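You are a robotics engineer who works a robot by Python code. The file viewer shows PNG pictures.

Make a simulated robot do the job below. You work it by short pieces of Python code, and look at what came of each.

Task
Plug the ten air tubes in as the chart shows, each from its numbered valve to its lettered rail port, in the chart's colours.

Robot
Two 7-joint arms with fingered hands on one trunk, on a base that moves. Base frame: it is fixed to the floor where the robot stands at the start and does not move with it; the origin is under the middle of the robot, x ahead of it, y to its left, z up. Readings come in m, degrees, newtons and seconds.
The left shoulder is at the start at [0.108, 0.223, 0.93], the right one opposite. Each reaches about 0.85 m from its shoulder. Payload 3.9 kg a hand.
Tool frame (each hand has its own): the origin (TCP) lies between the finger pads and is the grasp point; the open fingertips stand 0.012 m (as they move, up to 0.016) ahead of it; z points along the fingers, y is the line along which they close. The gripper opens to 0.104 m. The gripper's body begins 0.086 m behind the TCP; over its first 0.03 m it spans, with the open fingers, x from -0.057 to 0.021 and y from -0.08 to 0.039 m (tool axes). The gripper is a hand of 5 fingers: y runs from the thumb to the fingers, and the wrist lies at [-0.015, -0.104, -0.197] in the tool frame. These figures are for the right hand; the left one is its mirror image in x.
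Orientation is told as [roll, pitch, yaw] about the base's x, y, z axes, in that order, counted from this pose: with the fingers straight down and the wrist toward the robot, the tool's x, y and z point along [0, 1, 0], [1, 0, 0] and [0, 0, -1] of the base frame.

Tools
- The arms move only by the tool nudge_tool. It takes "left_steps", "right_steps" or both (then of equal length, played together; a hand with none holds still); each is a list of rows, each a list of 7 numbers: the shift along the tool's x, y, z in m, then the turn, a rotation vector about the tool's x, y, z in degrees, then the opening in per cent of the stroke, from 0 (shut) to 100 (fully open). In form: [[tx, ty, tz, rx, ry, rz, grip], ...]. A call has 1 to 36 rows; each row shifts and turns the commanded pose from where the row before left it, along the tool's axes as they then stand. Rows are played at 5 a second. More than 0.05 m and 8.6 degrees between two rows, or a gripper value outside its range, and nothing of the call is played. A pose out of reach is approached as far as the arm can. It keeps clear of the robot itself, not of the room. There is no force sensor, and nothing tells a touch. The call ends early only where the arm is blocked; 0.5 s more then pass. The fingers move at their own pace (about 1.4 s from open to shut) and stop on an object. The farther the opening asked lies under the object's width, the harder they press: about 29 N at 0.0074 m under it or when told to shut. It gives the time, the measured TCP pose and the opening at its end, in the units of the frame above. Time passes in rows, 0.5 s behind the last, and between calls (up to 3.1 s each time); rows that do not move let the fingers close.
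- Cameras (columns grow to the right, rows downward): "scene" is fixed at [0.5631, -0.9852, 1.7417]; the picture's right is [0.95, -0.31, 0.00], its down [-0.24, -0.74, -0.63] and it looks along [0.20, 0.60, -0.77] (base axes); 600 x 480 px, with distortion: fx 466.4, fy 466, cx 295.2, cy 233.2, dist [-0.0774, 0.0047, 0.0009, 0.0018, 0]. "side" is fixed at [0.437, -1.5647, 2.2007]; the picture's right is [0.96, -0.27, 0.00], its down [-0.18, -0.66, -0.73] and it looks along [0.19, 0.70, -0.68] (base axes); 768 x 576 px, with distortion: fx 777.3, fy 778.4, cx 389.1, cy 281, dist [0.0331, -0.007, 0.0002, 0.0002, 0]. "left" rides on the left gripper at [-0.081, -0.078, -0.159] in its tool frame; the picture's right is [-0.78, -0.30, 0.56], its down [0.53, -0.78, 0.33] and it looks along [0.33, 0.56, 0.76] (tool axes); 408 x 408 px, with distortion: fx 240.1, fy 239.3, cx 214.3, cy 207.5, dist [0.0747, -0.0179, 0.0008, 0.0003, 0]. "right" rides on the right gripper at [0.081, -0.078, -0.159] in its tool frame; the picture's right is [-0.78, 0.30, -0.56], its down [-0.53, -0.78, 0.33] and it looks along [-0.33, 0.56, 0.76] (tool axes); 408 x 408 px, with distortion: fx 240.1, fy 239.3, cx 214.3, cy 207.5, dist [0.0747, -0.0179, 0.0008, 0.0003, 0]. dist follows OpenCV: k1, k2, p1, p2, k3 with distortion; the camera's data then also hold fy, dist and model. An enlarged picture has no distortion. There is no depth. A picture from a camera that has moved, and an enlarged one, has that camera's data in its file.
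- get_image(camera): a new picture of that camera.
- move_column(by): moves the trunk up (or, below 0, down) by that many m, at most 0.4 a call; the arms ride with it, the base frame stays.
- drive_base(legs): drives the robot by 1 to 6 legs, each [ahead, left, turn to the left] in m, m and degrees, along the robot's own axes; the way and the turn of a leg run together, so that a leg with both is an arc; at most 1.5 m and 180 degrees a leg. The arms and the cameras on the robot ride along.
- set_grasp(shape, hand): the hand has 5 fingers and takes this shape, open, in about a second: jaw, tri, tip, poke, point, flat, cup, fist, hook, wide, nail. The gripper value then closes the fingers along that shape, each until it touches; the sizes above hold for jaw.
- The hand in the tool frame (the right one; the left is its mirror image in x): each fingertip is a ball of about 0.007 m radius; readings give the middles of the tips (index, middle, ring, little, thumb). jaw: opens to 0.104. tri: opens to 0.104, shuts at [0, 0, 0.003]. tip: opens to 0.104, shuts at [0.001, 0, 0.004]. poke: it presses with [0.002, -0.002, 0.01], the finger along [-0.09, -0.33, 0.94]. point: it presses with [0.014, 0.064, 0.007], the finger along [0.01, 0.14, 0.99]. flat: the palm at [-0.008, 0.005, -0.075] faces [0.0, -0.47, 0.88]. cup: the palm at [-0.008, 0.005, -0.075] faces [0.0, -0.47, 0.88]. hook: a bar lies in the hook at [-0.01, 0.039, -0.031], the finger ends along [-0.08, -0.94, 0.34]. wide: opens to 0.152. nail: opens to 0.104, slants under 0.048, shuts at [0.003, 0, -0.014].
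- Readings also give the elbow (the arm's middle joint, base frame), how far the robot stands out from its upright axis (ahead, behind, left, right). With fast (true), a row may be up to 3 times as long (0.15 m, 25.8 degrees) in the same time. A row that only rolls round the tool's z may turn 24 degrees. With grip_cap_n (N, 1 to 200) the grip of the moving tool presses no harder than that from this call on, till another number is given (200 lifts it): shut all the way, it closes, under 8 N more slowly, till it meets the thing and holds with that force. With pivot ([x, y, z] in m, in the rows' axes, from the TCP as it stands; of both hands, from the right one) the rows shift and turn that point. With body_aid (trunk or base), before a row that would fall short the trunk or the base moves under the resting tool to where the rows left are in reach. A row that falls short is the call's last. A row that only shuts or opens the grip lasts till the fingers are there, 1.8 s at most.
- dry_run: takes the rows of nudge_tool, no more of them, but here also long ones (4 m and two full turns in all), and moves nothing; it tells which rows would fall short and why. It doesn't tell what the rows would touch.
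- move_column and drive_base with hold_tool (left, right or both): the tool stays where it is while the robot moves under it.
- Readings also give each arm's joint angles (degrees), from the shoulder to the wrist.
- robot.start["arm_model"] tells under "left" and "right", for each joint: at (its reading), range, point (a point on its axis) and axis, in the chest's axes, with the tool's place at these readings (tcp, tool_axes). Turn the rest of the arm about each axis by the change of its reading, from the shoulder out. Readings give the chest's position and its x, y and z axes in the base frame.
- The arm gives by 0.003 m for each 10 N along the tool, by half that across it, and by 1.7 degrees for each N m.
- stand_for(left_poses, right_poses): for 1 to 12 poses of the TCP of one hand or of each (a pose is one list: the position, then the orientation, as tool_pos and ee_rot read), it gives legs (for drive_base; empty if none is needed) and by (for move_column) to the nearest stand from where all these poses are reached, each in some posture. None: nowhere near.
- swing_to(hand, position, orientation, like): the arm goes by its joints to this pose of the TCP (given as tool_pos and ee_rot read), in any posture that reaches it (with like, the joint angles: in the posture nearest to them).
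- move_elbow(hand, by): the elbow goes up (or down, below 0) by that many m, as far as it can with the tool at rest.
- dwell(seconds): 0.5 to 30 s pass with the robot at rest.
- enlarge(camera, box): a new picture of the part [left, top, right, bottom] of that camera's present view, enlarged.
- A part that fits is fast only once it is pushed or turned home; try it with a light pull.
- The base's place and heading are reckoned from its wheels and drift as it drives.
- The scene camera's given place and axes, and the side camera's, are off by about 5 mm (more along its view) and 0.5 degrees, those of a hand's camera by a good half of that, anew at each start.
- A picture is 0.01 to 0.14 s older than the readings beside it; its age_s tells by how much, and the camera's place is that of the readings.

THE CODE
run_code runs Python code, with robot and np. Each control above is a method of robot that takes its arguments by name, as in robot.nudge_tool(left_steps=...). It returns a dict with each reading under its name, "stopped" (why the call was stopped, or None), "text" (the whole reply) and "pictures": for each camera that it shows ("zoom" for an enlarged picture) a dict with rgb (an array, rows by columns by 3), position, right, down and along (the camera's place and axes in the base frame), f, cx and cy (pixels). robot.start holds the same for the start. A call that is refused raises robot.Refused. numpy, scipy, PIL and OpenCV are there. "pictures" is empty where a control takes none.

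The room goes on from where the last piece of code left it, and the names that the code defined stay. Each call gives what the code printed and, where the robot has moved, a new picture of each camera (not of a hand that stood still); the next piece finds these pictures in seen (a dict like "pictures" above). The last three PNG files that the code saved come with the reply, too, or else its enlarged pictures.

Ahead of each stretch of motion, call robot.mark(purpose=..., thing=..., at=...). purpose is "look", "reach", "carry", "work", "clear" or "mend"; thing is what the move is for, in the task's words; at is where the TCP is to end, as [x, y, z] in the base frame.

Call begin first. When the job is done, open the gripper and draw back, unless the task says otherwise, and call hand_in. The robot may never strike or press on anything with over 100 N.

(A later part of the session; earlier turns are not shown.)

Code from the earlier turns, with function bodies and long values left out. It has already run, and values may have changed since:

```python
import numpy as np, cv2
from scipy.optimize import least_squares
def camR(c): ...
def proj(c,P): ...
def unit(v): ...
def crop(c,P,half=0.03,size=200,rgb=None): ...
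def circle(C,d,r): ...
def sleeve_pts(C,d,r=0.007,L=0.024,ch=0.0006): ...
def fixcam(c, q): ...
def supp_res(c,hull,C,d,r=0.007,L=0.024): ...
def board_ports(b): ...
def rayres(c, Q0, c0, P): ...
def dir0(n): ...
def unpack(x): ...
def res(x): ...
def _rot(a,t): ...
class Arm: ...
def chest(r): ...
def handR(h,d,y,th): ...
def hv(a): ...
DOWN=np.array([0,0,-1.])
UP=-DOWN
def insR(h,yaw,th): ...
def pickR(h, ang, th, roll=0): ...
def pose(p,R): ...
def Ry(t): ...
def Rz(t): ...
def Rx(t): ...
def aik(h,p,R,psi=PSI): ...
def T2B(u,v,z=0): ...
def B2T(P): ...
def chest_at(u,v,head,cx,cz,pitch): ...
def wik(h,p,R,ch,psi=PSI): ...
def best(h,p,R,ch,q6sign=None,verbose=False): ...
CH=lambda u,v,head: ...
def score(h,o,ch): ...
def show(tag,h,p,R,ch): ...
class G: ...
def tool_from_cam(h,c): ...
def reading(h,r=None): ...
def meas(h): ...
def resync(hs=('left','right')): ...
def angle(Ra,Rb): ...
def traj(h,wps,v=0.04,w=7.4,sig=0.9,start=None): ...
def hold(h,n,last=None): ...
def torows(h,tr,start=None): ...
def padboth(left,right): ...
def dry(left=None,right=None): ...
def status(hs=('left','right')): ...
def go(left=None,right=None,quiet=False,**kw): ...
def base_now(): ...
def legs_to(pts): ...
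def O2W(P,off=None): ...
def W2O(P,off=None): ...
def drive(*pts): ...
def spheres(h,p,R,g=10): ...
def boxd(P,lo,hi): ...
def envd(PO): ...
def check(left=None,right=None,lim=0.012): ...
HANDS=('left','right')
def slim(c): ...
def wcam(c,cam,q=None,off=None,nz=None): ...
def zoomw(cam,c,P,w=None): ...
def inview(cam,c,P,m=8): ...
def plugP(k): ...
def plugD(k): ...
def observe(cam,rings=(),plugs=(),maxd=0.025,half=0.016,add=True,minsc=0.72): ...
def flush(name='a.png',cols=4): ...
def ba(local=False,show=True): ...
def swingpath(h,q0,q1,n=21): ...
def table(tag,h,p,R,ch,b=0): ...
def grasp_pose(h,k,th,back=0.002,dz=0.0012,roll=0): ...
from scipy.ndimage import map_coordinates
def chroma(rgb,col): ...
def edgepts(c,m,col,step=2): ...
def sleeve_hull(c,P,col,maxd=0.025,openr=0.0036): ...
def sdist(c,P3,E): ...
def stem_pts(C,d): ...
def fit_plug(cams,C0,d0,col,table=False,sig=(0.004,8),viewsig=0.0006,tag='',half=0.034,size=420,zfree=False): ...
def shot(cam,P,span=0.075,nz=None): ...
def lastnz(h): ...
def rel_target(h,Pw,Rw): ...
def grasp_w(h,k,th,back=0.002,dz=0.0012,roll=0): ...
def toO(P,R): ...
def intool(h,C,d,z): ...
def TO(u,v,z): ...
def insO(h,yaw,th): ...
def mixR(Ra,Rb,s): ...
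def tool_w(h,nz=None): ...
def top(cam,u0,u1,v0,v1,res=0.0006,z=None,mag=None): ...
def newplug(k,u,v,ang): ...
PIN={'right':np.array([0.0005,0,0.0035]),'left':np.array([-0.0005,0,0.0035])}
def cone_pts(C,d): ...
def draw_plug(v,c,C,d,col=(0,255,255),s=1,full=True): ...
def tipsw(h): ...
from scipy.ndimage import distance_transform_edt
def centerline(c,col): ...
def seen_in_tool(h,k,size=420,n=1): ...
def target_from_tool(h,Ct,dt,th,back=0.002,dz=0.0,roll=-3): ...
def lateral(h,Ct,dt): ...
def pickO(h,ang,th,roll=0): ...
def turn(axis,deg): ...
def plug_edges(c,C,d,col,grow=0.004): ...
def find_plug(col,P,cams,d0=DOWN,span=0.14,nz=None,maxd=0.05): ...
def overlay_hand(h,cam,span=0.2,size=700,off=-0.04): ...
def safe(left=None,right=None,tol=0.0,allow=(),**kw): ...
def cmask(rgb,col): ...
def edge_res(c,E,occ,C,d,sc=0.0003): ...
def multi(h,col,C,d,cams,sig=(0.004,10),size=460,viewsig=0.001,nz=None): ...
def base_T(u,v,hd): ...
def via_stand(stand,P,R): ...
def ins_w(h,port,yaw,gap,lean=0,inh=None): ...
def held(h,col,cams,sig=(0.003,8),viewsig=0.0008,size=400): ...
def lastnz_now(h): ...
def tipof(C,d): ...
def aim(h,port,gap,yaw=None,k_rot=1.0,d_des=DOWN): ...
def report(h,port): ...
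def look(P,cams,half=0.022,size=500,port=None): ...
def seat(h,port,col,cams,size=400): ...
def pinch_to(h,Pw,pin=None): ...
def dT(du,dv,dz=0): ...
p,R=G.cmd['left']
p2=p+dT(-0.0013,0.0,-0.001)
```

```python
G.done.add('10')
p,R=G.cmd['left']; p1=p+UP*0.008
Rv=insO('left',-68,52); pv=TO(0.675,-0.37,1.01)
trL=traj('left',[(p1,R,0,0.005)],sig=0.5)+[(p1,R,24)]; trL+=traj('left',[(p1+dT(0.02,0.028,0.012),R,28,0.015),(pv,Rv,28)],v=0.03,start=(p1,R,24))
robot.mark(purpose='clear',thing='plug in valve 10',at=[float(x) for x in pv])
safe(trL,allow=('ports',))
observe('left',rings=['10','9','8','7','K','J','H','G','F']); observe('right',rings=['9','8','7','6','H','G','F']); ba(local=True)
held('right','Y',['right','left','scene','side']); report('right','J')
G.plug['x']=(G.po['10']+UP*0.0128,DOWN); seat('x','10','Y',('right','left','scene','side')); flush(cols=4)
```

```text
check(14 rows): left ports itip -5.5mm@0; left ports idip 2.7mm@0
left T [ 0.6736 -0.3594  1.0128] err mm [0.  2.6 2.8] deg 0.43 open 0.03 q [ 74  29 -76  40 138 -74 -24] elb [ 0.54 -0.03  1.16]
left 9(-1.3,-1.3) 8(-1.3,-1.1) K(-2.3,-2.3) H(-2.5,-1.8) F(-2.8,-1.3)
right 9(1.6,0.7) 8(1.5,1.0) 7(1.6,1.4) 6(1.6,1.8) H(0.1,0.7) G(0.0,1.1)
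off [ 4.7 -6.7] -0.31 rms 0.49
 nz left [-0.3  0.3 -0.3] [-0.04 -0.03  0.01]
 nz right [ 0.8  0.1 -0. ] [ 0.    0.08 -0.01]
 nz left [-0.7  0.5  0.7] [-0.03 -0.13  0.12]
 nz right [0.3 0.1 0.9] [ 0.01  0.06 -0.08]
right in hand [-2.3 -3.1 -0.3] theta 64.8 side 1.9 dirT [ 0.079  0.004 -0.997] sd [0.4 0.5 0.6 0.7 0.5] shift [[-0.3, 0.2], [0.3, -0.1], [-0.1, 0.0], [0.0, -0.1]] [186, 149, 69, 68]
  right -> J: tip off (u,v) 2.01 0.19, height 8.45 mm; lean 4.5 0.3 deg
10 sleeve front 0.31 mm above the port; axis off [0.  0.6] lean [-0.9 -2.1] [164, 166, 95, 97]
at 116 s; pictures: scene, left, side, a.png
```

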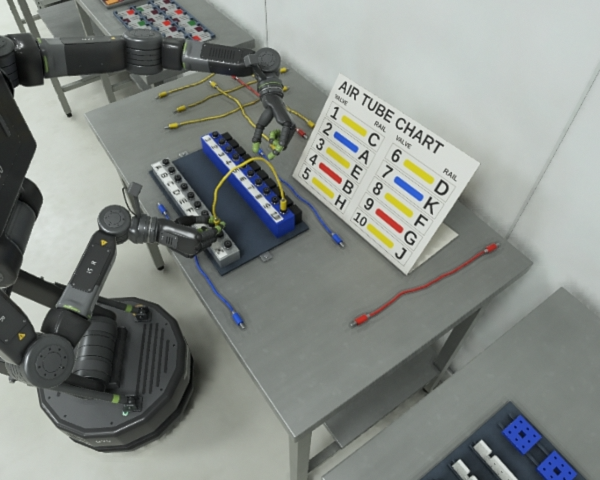

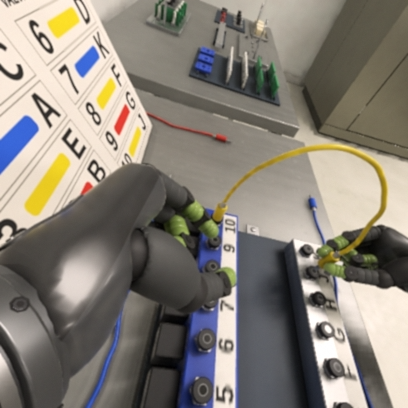

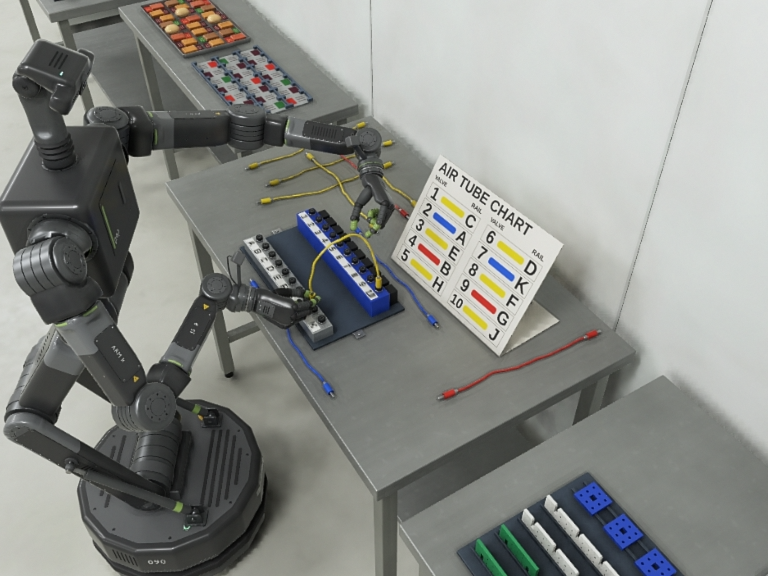

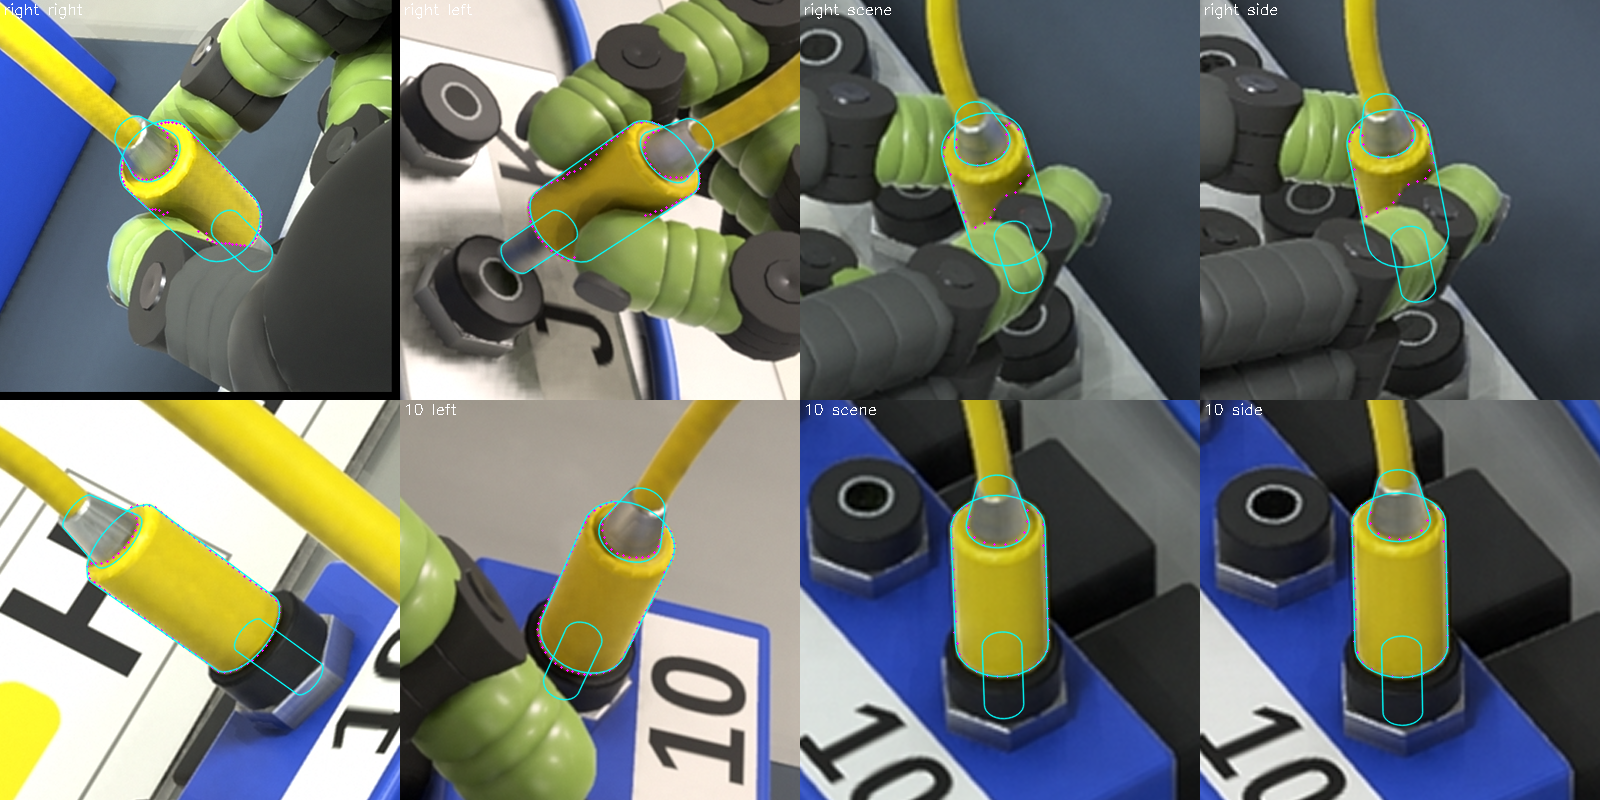

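```python
G.nzp=0.001; G.nzr=0.15
pr,Rr=aim('right','J',0.002)
robot.mark(purpose='work',thing='plug into rail port J',at=[float(x) for x in pr-UP*0.015])
safe(right=traj('right',[(pr,Rr,0,0.003)],sig=0.6))
def align(h,rings):
    observe(h,rings=rings,half=0.006); ba(local=True,show=False)
align('right',['9','8','7','6','H','G','F'])
held('right','Y',['right','left','scene','side']); report('right','J'); flush(cols=4)
```

```text
check(4 rows): clear
right T [ 0.5027 -0.4353  0.9324] err mm [0.3 3.5 1.8] deg 0.29 open 0.0088 q [ 24  21 -66 113 -34 -78 148] elb [ 0.07 -0.55  0.96]
right 9(3.2,2.1) 8(3.2,2.5) 7(3.0,2.9) 6(2.8,3.3) H(1.2,1.7) G(1.1,2.1)
right in hand [-2.1 -3.2 -0.8] theta 64.3 side 1.5 dirT [ 0.01   0.008 -1.   ] sd [0.4 0.5 0.6 0.7 0.6] shift [[-0.2, -0.6], [0.7, 0.9], [0.2, 0.1], [0.3, 0.1]] [183, 140, 70, 66]
  right -> J: tip off (u,v) 0.27 -0.11, height 2.88 mm; lean 0.5 0.5 deg
at 117 s; pictures: scene, right, side, a.png
```

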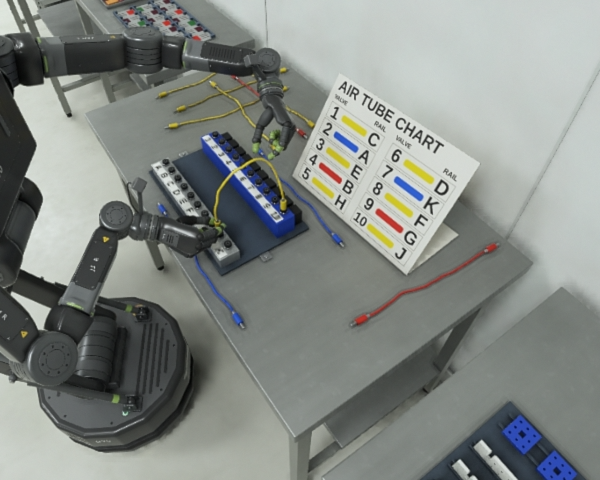

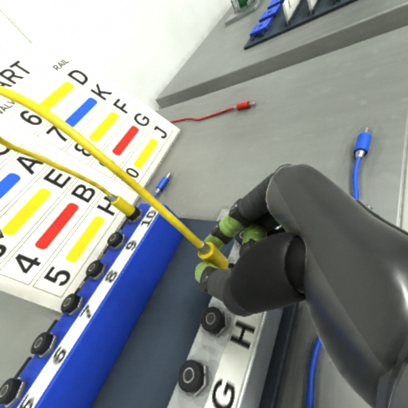

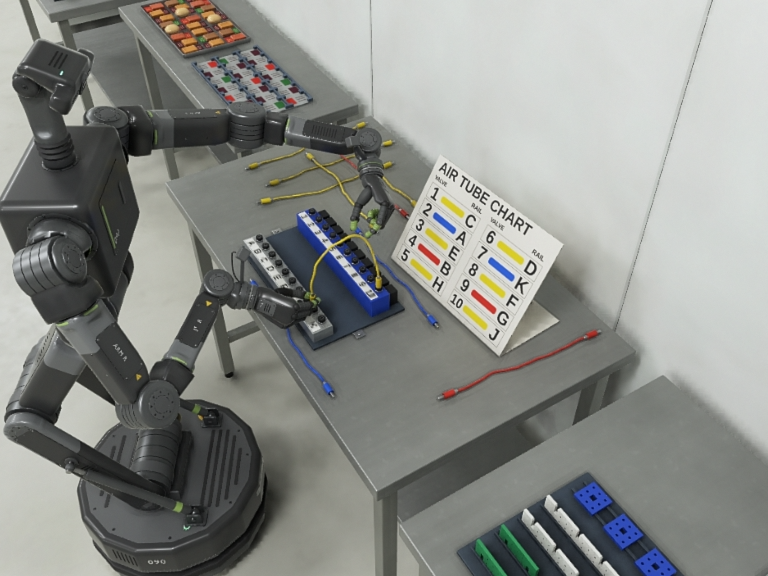

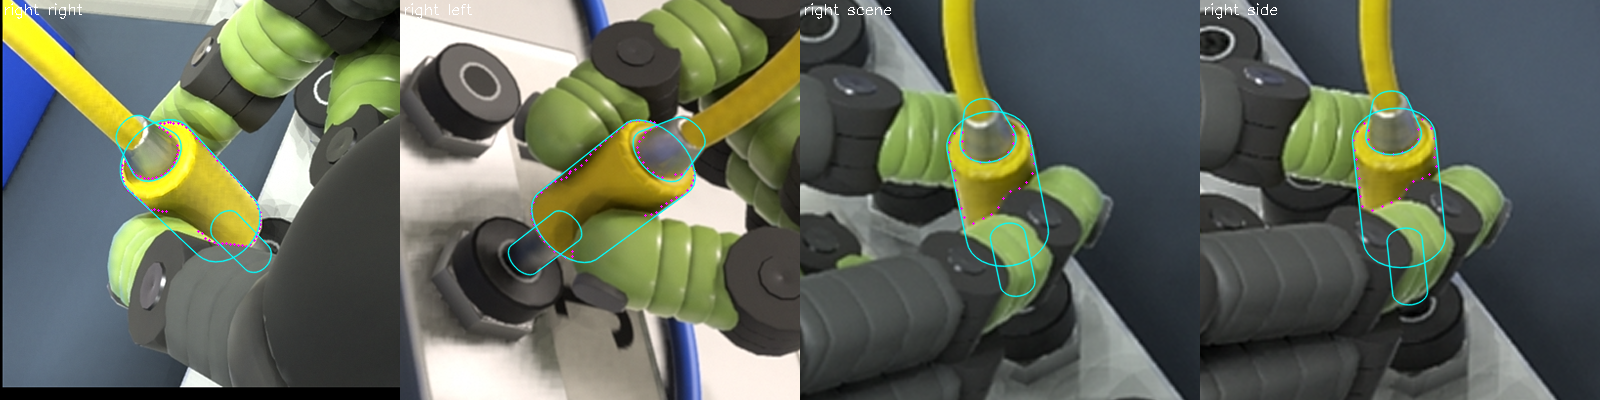

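```python
e0=meas('right')[0]-G.cmd['right'][0]
pr,Rr=aim('right','J',-0.006)
safe(right=traj('right',[(pr,Rr,0,0.003)],sig=0.6)); print('give',B2T(meas('right')[0]-G.cmd['right'][0]-e0)*1000,G.r['right_fingertips'][0],G.r['right_fingertips'][4])
align('right',['9','8','7','6','H','G','F'])
held('right','Y',['right','left','scene','side']); report('right','J'); flush(cols=4)
```

```text
check(5 rows): right rail rpip 10.3mm@4
right T [ 0.5006 -0.4356  0.9235] err mm [-1.6  2.3  1.8] deg 0.34 open 0.0068 q [ 24  20 -66 112 -35 -78 148] elb [ 0.07 -0.55  0.96]
give [-2.0939 -0.7046 -0.0828] [0.0009, 0.0072, 0.0034] [0.0013, -0.0133, 0.0021]
right 9(-1.6,0.2) 8(-1.7,0.1) 7(-1.6,-0.0) 6(-1.5,-0.1) H(-1.1,0.2) G(-1.0,0.2)
right in hand [-0.9 -3.  -2.6] theta 60.8 side 1.6 dirT [ 0.063  0.001 -0.998] sd [0.4 0.5 0.6 0.7 0.6] shift [[-0.3, -0.6], [0.6, 1.1], [0.3, 0.2], [0.3, 0.1]] [194, 127, 66, 60]
  right -> J: tip off (u,v) -0.07 -0.22, height -2.51 mm; lean 3.6 0.0 deg
at 119 s; pictures: scene, right, side, a.png
```

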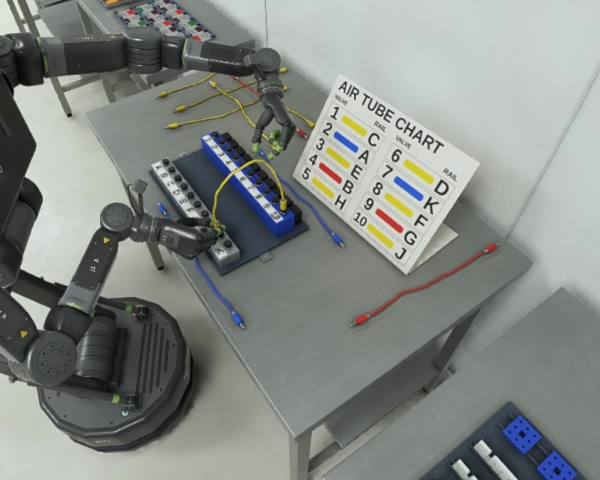

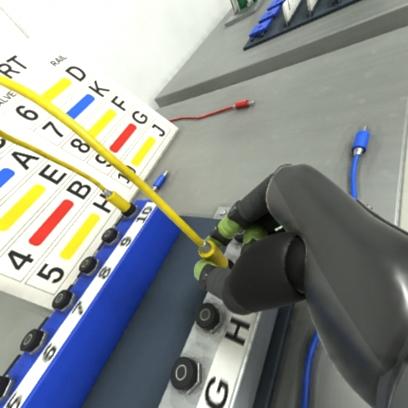

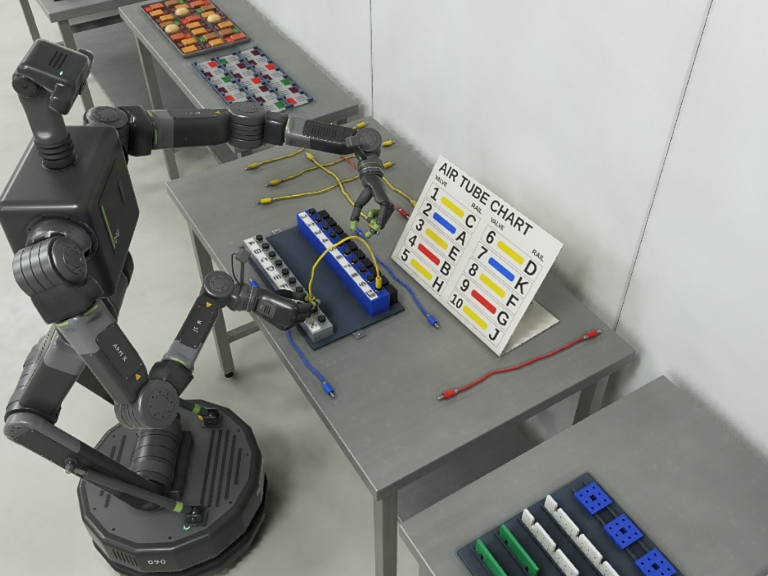

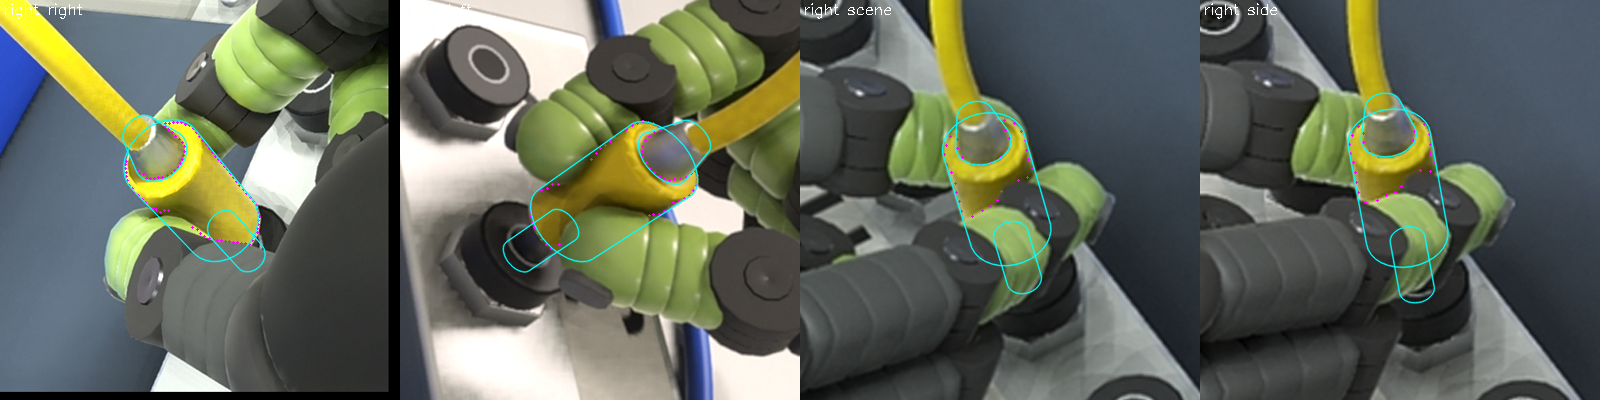

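```python
def shoulder_pose(h,port,above=0.0075,pin=None):
    C,d=G.plug[h]; Pw=C-d*(G.Ls/2+above)
    Ct,dt=G.inh[h]; pin=PIN[h] if pin is None else pin
    p,R=G.cmd[h]; return p+R@(Ct-dt*(G.Ls/2+above))-R@pin
p,R=G.cmd['right']; p2=shoulder_pose('right','J',pin=np.array([0,-0.001,0.0015])); print(B2T(p2-p)*1000)
safe(right=[(p,R,20),(p,R,20)]+traj('right',[(p2,R,20,0.008)],sig=0.5,start=(p,R,20)))
align('right',['9','8','7','6','H','G','F'])
def standing(h,port,col,cams,size=400):
    Cp,dp=G.plug[h]
    zs=[z for z in (shot(c,Cp,0.07,nz=lastnz_now(c)) for c in cams) if z is not None]
    C,d=fit_plug(zs,Cp,dp,col,sig=(0.003,6),viewsig=0.0006,size=size,half=0.032,tag=port); G.plug[h]=(C,d)
    i=[z['name'] for z in zs].index(h); G.inh[h]=intool(h,C,d,fixcam(zs[i],np.r_[G.fit['shift'][i],0,0,0,0])); report(h,port)
    Ct,dt=G.inh[h]; lateral(h,Ct-dt*(G.Ls/2+0.006),dt); print('  ',G.fit['n'],(G.fit['shift']*1000).round(1).tolist())
standing('right','J','Y',['right','left','scene','side']); flush(cols=4)
```

```text
[-5.5224  1.2893 21.3   ]
check(7 rows): right rail rpip 10.3mm@0
right T [ 0.4963 -0.4337  0.9434] err mm [-0.6  3.2  0.4] deg 0.31 open 0.0204 q [ 25  21 -66 116 -34 -82 145] elb [ 0.07 -0.55  0.95]
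right 9(1.5,0.4) 8(1.5,0.6) 7(1.3,0.7) 6(1.3,0.9) H(0.8,0.3) G(0.7,0.4)
  right -> J: tip off (u,v) 0.48 -0.58, height -2.61 mm; lean 5.0 1.1 deg
  plug against the tips: outward -2.6, along -1.3, across 1.1 mm
   [205, 154, 55, 23] [[-0.1, -0.5], [0.5, 0.8], [0.2, 0.1], [0.3, 0.0]]
at 121 s; pictures: scene, right, side, a.png
```

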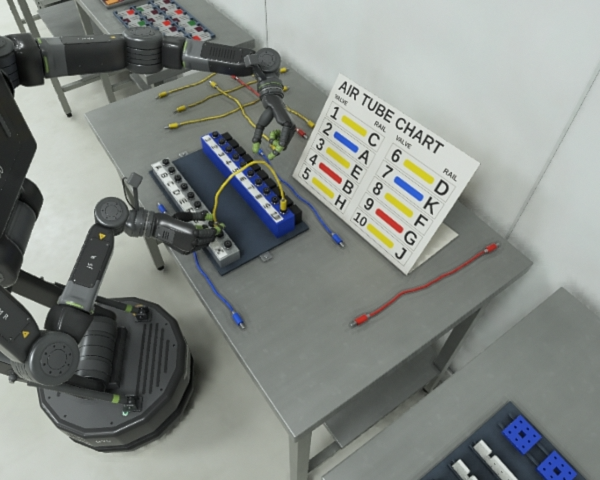

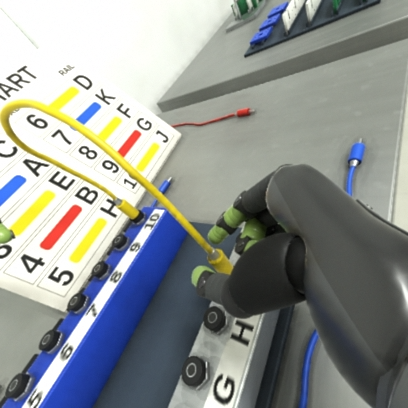

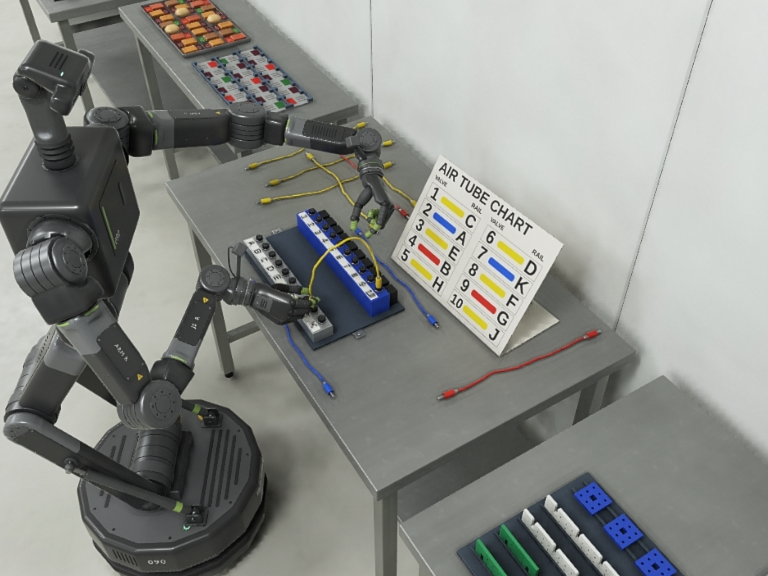

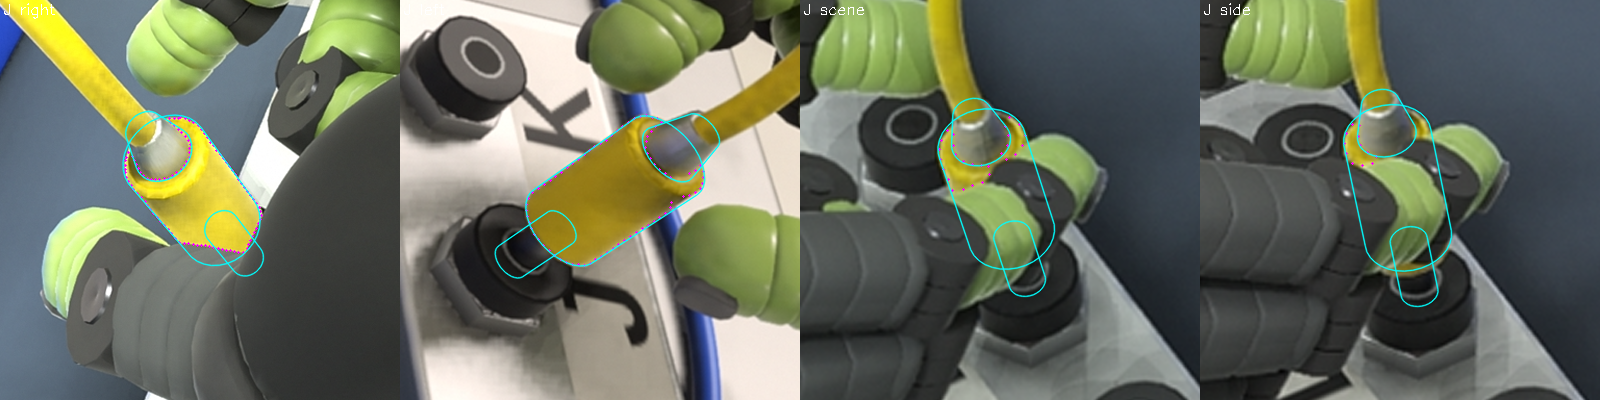

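```python
def tips_mid(h):
    ft=G.r[h+'_fingertips']; return (np.array(ft[0])+ft[4])/2
def close_on_shoulder(h,above=0.0085,inward=0.0008,g=20):
    Ct,dt=G.inh[h]; e=unit(np.cross([0,1,0],dt)); e=e if e[2]>0 else -e
    p,R=G.cmd[h]; m=np.array([0,-0.001,0.0033])
    return p+R@(Ct-dt*(G.Ls/2+above)+e*inward-m),R
def upright_shift(h,port):
    C,d=G.plug[h]; top_=C-d*(G.Ls/2); s=(G.po[port]-top_)*[1,1,0]; return Rz(-G.off[2])@s
p1,R=close_on_shoulder('right'); print(B2T(p1-G.cmd['right'][0])*1000)
sh=upright_shift('right','J'); depth=tipof(*G.plug['right'])[2]-G.po['J'][2]+G.Lstem; print(B2T(sh)*1000,depth)
e0=meas('right')[0]-G.cmd['right'][0]
tr=[(p1,R,20)]+[(p1,R,0)]*4+traj('right',[(p1-UP*0.002,R,0,0.002),(p1+sh-UP*0.005,R,0,0.002),(p1+sh-UP*(depth+0.002),R,0,0.003)],sig=0.5,start=(p1,R,0))
safe(right=tr,grip_cap_n=12); print('give',B2T(meas('right')[0]-G.cmd['right'][0]-e0)*1000,G.r['right_fingertips'][0],G.r['right_fingertips'][4])
G.plug['right']=(G.po['J']+UP*0.017,DOWN)
seat('right','J','Y',['left','scene','side'],500); flush(cols=4)
```

```text
[-1.5339 -2.2365  3.9566]
[2.8476 1.3674 0.    ] 0.010088454494693488
check(12 rows): clear
right T [ 0.4976 -0.4349  0.9413] err mm [-0.5  2.9  6.5] deg 0.76 open 0.0002 q [ 24  20 -66 115 -34 -80 146] elb [ 0.07 -0.55  0.96]
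give [ 0.0088 -0.3499  6.0262] [0.0018, 0.0061, 0.0052] [0.0014, -0.0102, 0.0047]
J sleeve front 3.29 mm above the port; axis off [0.5 0.3] lean [ 0.3 -0.6] [127, 52, 64]
at 125 s; pictures: scene, right, side, a.png
```

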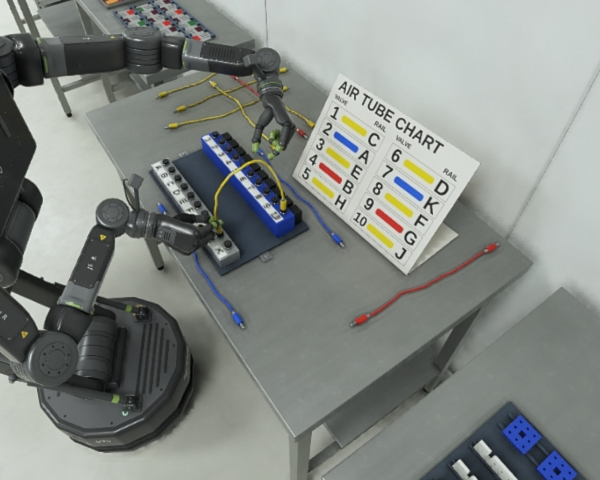

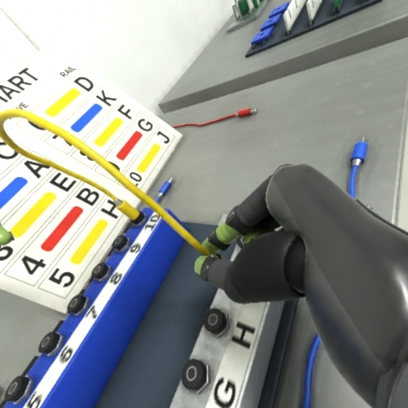

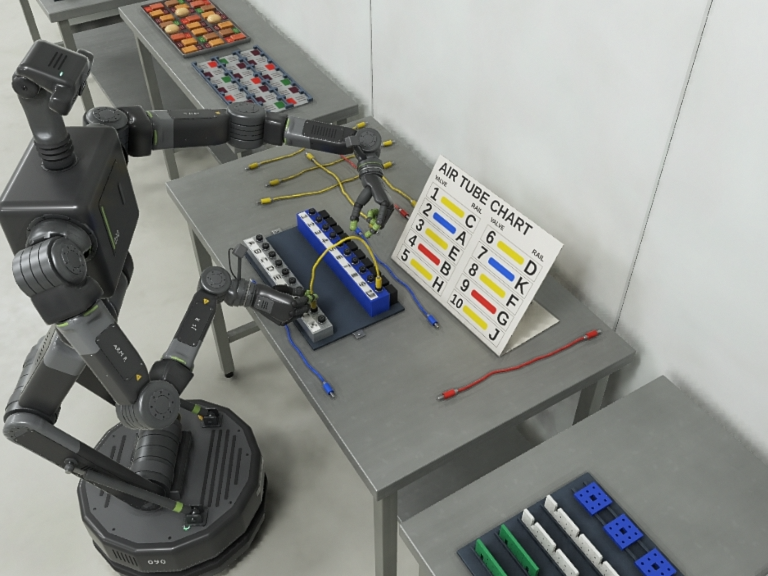

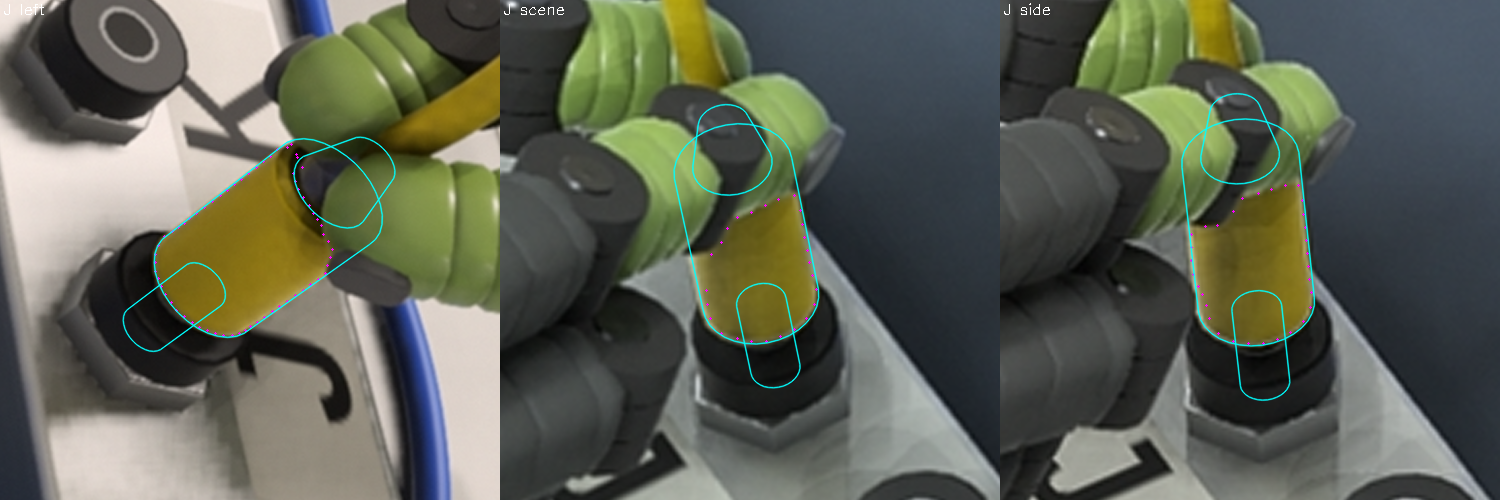

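```python
p,R=G.cmd['right']
go(right=traj('right',[(p-UP*0.0045,R,0,0.002)],sig=0.5)); print('give',B2T(meas('right')[0]-G.cmd['right'][0]-e0)*1000,G.r['right_fingertips'][0],G.r['right_fingertips'][4])
G.plug['right']=(G.po['J']+UP*0.0135,DOWN)
seat('right','J','Y',['left','scene','side'],500); flush(cols=4)
```

```text
right T [ 0.4977 -0.4351  0.937 ] err mm [-0.3  2.8  6.6] deg 0.70 open 0.0002 q [ 24  21 -66 114 -35 -80 146] elb [ 0.07 -0.55  0.96]
give [ 0.1249 -0.5102  6.2128] [0.0018, 0.0061, 0.0052] [0.0014, -0.0102, 0.0047]
J sleeve front -0.96 mm above the port; axis off [0.3 0.3] lean [ 0.9 -0.5] [128, 49, 60]
at 126 s; pictures: scene, right, side, a.png
```

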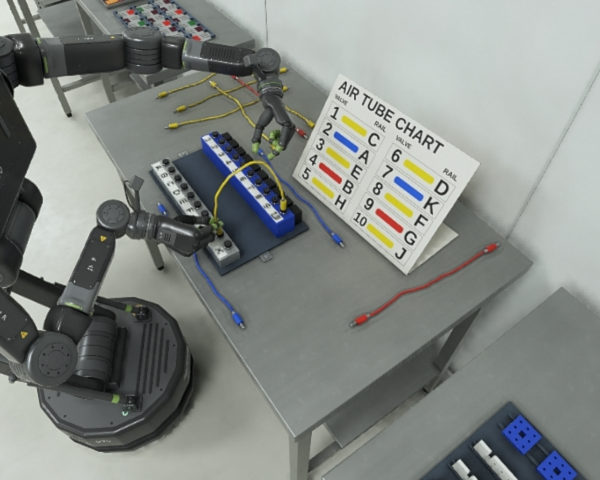

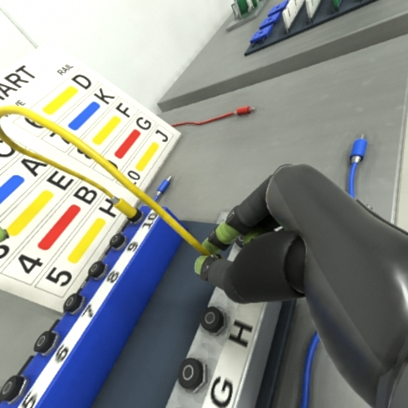

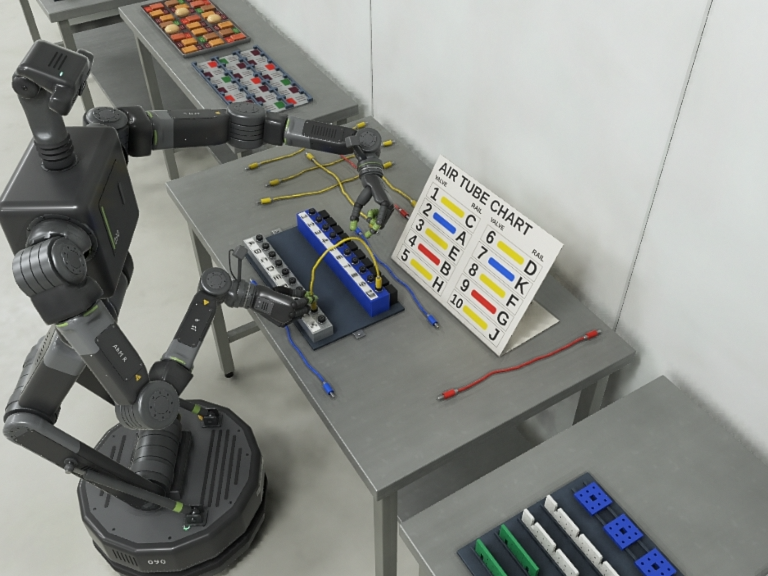

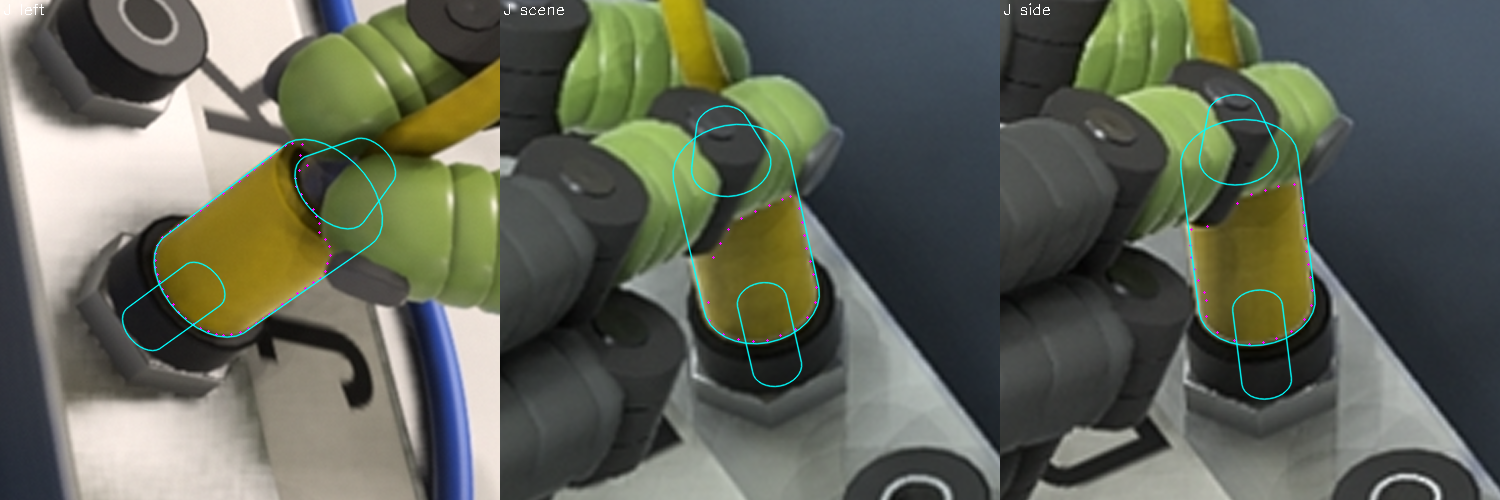

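```python
p,R=G.cmd['right']
go(right=traj('right',[(p-UP*0.002,R,0,0.002)],sig=0.5)); print('give',B2T(meas('right')[0]-G.cmd['right'][0]-e0)*1000)
seat('right','J','Y',['left','scene','side'],400)
G.done.add('J')
def release(h,back=0.03,up=0.008,g=22):
    p,R=G.cmd[h]; p1=p+UP*up; l=-unit(R[:,2]*[1,1,0])
    tr=traj(h,[(p1,R,0,0.005)],sig=0.4)+[(p1,R,g)]
    return tr,(p1,R,g),p1+l*back+UP*0.008
tr,st,pb=release('right',0.04,0.009)
tr+=traj('right',[(pb,None,26,0.015)],start=st)
robot.mark(purpose='clear',thing='plug in rail port J',at=[float(x) for x in pb])
safe(right=tr,allow=('ports',))
G.plug['x']=(G.po['J']+UP*0.0128,DOWN); align('right',['9','8','7','6','H','G','F']); seat('x','J','Y',('right','left','scene','side')); flush(cols=4)
```

```text
right T [ 0.4971 -0.435   0.9371] err mm [-1.   2.6  8.8] deg 0.84 open 0.0002 q [ 24  21 -66 114 -35 -79 146] elb [ 0.07 -0.55  0.96]
give [-0.5316 -0.4418  8.3406]
J sleeve front -1.14 mm above the port; axis off [0.4 0.1] lean [ 0.4 -0.4] [129, 51, 60]
check(10 rows): right ports ttip -7.0mm@0; right ports idip 8.0mm@0
right T [ 0.4576 -0.4422  0.9454] err mm [-0.6  1.7  0.1] deg 0.12 open 0.0288 q [ 21  26 -66 122 -36 -82 145] elb [ 0.04 -0.56  0.96]
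right 9(-0.4,-0.5) 8(-0.3,-0.4) 7(-0.3,-0.4) 6(-0.2,-0.4) H(-0.3,-0.6) G(-0.3,-0.5)
J sleeve front 0.75 mm above the port; axis off [-0.8 -0.6] lean [ 1.  -1.6] [168, 155, 94, 94]
at 129 s; pictures: scene, right, side, a.png
```

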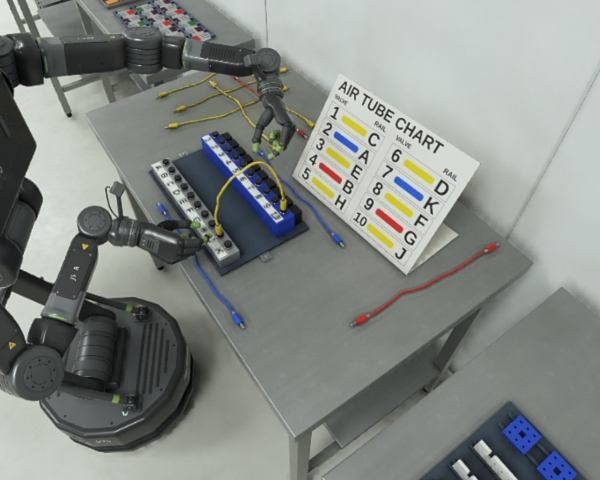

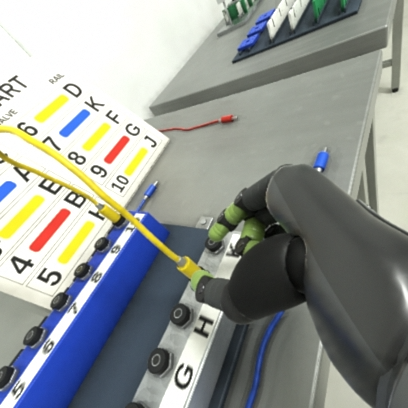

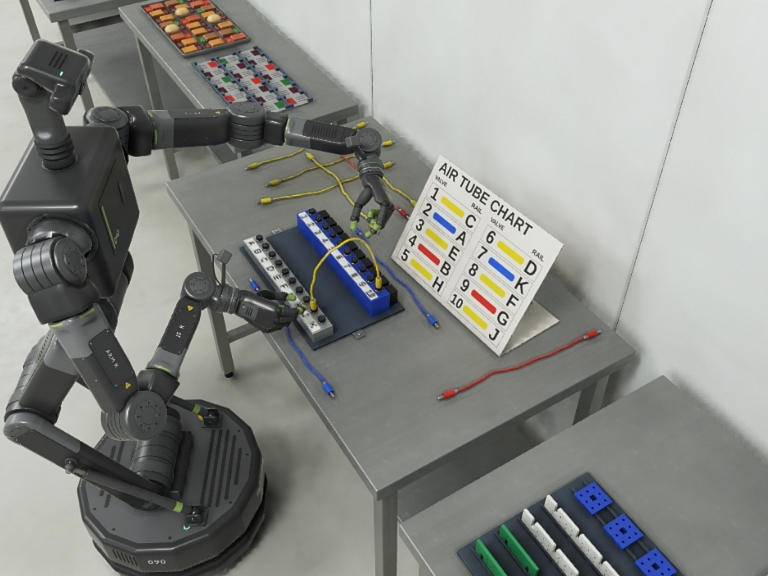

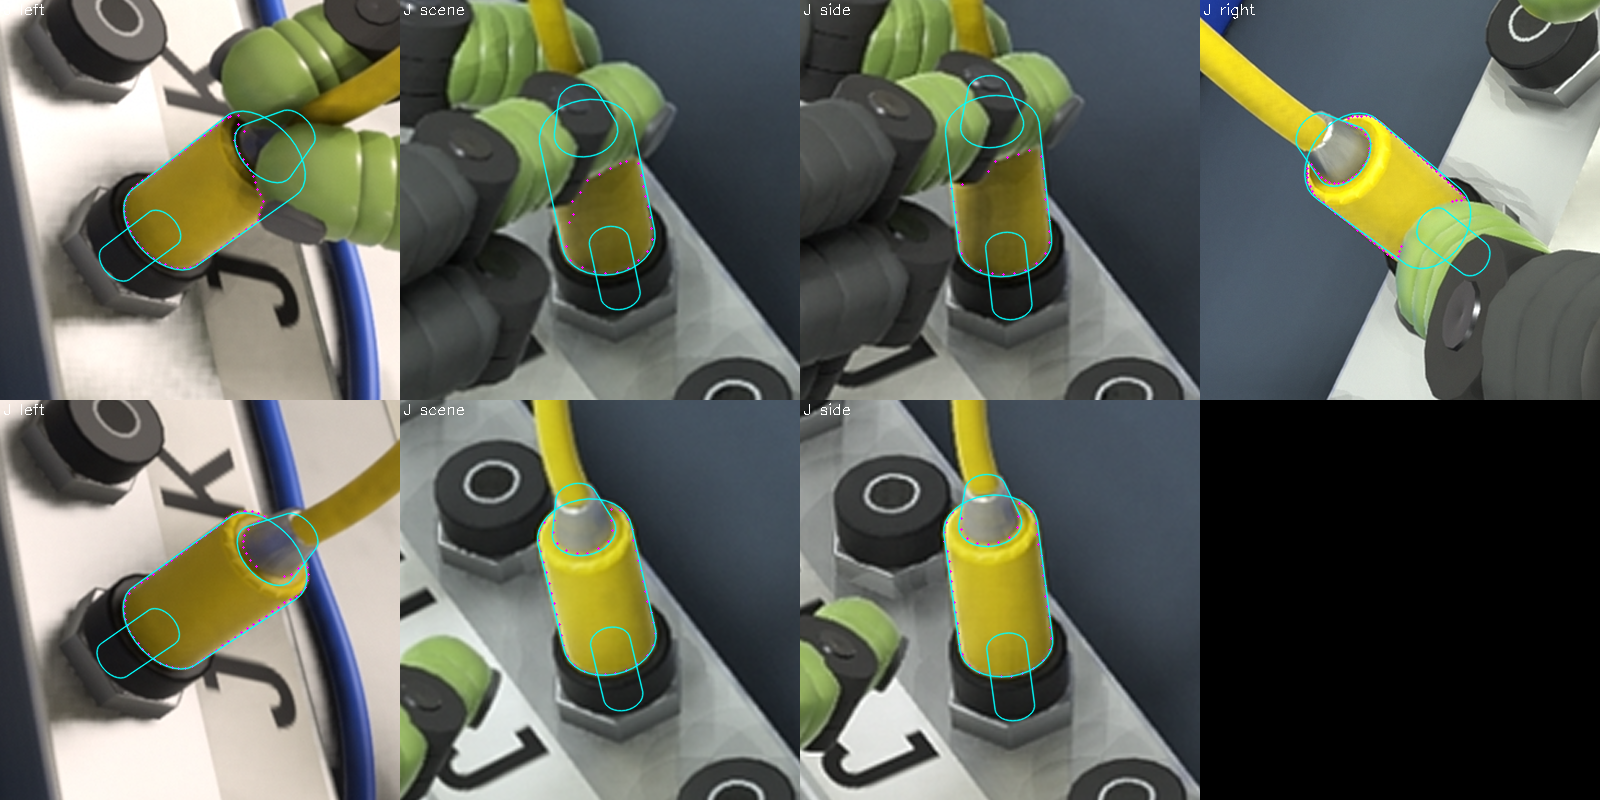

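```python
COL={'1':'Y','2':'B','3':'Y','4':'R','5':'Y','6':'Y','7':'B','8':'Y','9':'R','10':'Y'}
PAIR={'1':'C','2':'A','3':'E','4':'B','5':'H','6':'D','7':'K','8':'F','9':'G','10':'J'}
for k,v in PAIR.items(): COL[v]=COL[k]
def depth(port,cams=('scene','side'),h0=0.0005,size=300,lean0=(0,0),quiet=False):
    """sleeve height and lean with the stem held at the port's mouth"""
    P=G.po[port]; col=COL[port]
    def mk(x): d=unit(T2B(x[1],x[2],-1)); return P-d*(x[0]+G.Ls/2),d
    x=np.array([h0,*np.radians(lean0)]); zs=[z for z in (shot(c,mk(x)[0],0.07,nz=lastnz_now(c)) for c in cams) if z is not None]
    x=np.r_[x,np.zeros(2*len(zs))]; x0=x.copy(); pri=np.r_[0.004,0.07,0.07,np.repeat([0.0006 if z['name'] in HANDS else 0.00015 for z in zs],2)]
    sh=lambda c,x,i:fixcam(c,np.r_[x[3+2*i:5+2*i],0,0,0,0])
    for sc,gr in ((0.002,0.005),(0.0008,0.0025),(0.0003,0.0012)):
        ed=[plug_edges(sh(c,x,i),*mk(x),col,gr) for i,c in enumerate(zs)]
        F=lambda x:np.concatenate([edge_res(sh(c,x,i),*ed[i],*mk(x),sc) for i,c in enumerate(zs) if len(ed[i][0])>8]+[(x-x0)/pri])
        x=least_squares(F,x,x_scale=pri,max_nfev=30).x
    C,d=mk(x)
    for i,c in enumerate(zs):
        cc=sh(c,x,i); v=c['rgb'].copy(); draw_plug(v,cc,C,d); v=crop(cc,C,0.028,size,v); cv2.putText(v,port+' '+c['name'],(3,14),0,0.5,(255,255,255)); G.ims.append(v)
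    if not quiet: print('%s: sleeve %.2f mm above the collar, lean %.1f %.1f'%(port,x[0]*1000,*np.degrees(x[1:3])),[len(e[0]) for e in ed])
    return x[0],np.degrees(x[1:3]),C,d
from scipy.interpolate import BSpline
G.arch={}
def fit_arch(v,cams=('scene','side','left','right'),init=None,draw=True):
    A=G.po[v]+UP*0.033; Bp=G.po[PAIR[v]]+UP*0.033; n=8; kn=np.r_[[0]*3,np.linspace(0,1,n-2),[1]*3]; t=np.linspace(0,1,60); M=BSpline.design_matrix(t,kn,3).toarray()
    s=np.array([0,0,0.08,0.32,0.68,0.92,1,1]); hh=np.array([0,0.022,0.07,0.14,0.14,0.07,0.022,0]); C0=A+(Bp-A)*s[:,None]+UP*hh[:,None] if init is None else init
    views=[]
    for c in cams:
        z=shot(c,(A+Bp)/2+UP*0.06,0.34) if c not in HANDS else wcam(robot.get_image(camera=c)['pictures'][c],c,nz=lastnz_now(c))
        if z is None: continue
        m=cmask(z['rgb'],COL[v]); m=m&(1-cv2.dilate(cv2.morphologyEx(m,cv2.MORPH_OPEN,np.ones((25,25),np.uint8)),np.ones((5,5),np.uint8)))
        views.append((z,distance_transform_edt(1-m)))
    def mk(x): C=C0.copy(); C[1:7]+=x.reshape(6,3); return C
    def F(x,sc):
        C=mk(x); P=M@C; out=[(np.linalg.norm(np.diff(P,axis=0),axis=1)-0.347/59)/0.0012,((C[1]-C[0])[:2])/0.003,((C[6]-C[7])[:2])/0.003,np.diff(P,3,axis=0).ravel()/0.0002]
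        for z,D in views:
            uv=proj(z,P); dd=(P-z['position'])@camR(z)[2]; H,W=D.shape; ins=(uv[:,0]>0)&(uv[:,0]<W-1)&(uv[:,1]>0)&(uv[:,1]<H-1)&(dd>0.03)
            e=map_coordinates(D,[uv[:,1],uv[:,0]],order=1,mode='nearest')*dd/z['f']/sc; out.append(np.where(ins,e/np.sqrt(1+e*e),0.5))
        return np.concatenate(out)
    x=np.zeros(18)
    for sc in (0.02,0.006,0.002): x=least_squares(F,x,args=(sc,),x_scale=0.01,diff_step=None,max_nfev=40).x
    P=M@mk(x); G.arch[v]=P
    if draw:
        for z,D in views:
            im=z['rgb'].copy(); cv2.polylines(im,[proj(z,P).astype(np.int32)],False,(255,0,255),1); G.ims.append(cv2.resize(im,None,fx=408/im.shape[0],fy=408/im.shape[0],interpolation=cv2.INTER_AREA))
    print('arch',v,'top',B2T(P[P[:,2].argmax()]).round(3),'len %.3f'%np.linalg.norm(np.diff(P,axis=0),axis=1).sum()); return P
depth('10'); depth('J'); flush('b.png'); P=fit_arch('10'); print(B2T(P[::6])); flush(cols=4)
```

```text
10: sleeve -0.41 mm above the collar, lean -2.1 -4.4 [96, 96]
J: sleeve -1.14 mm above the collar, lean 0.5 -3.8 [94, 94]
arch 10 top [ 0.589 -0.454  1.078] len 0.347
[[ 0.6572 -0.4789  0.9568]
 [ 0.6557 -0.4737  0.9921]
 [ 0.6487 -0.4638  1.0261]
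 [ 0.6321 -0.4563  1.0567]
 [ 0.6054 -0.4536  1.0756]
 [ 0.5712 -0.4555  1.0759]
 [ 0.5397 -0.456   1.0598]
 [ 0.5193 -0.4507  1.0321]
 [ 0.5079 -0.4444  0.9987]
 [ 0.5026 -0.4413  0.964 ]]
at 129 s; pictures: b.png
```

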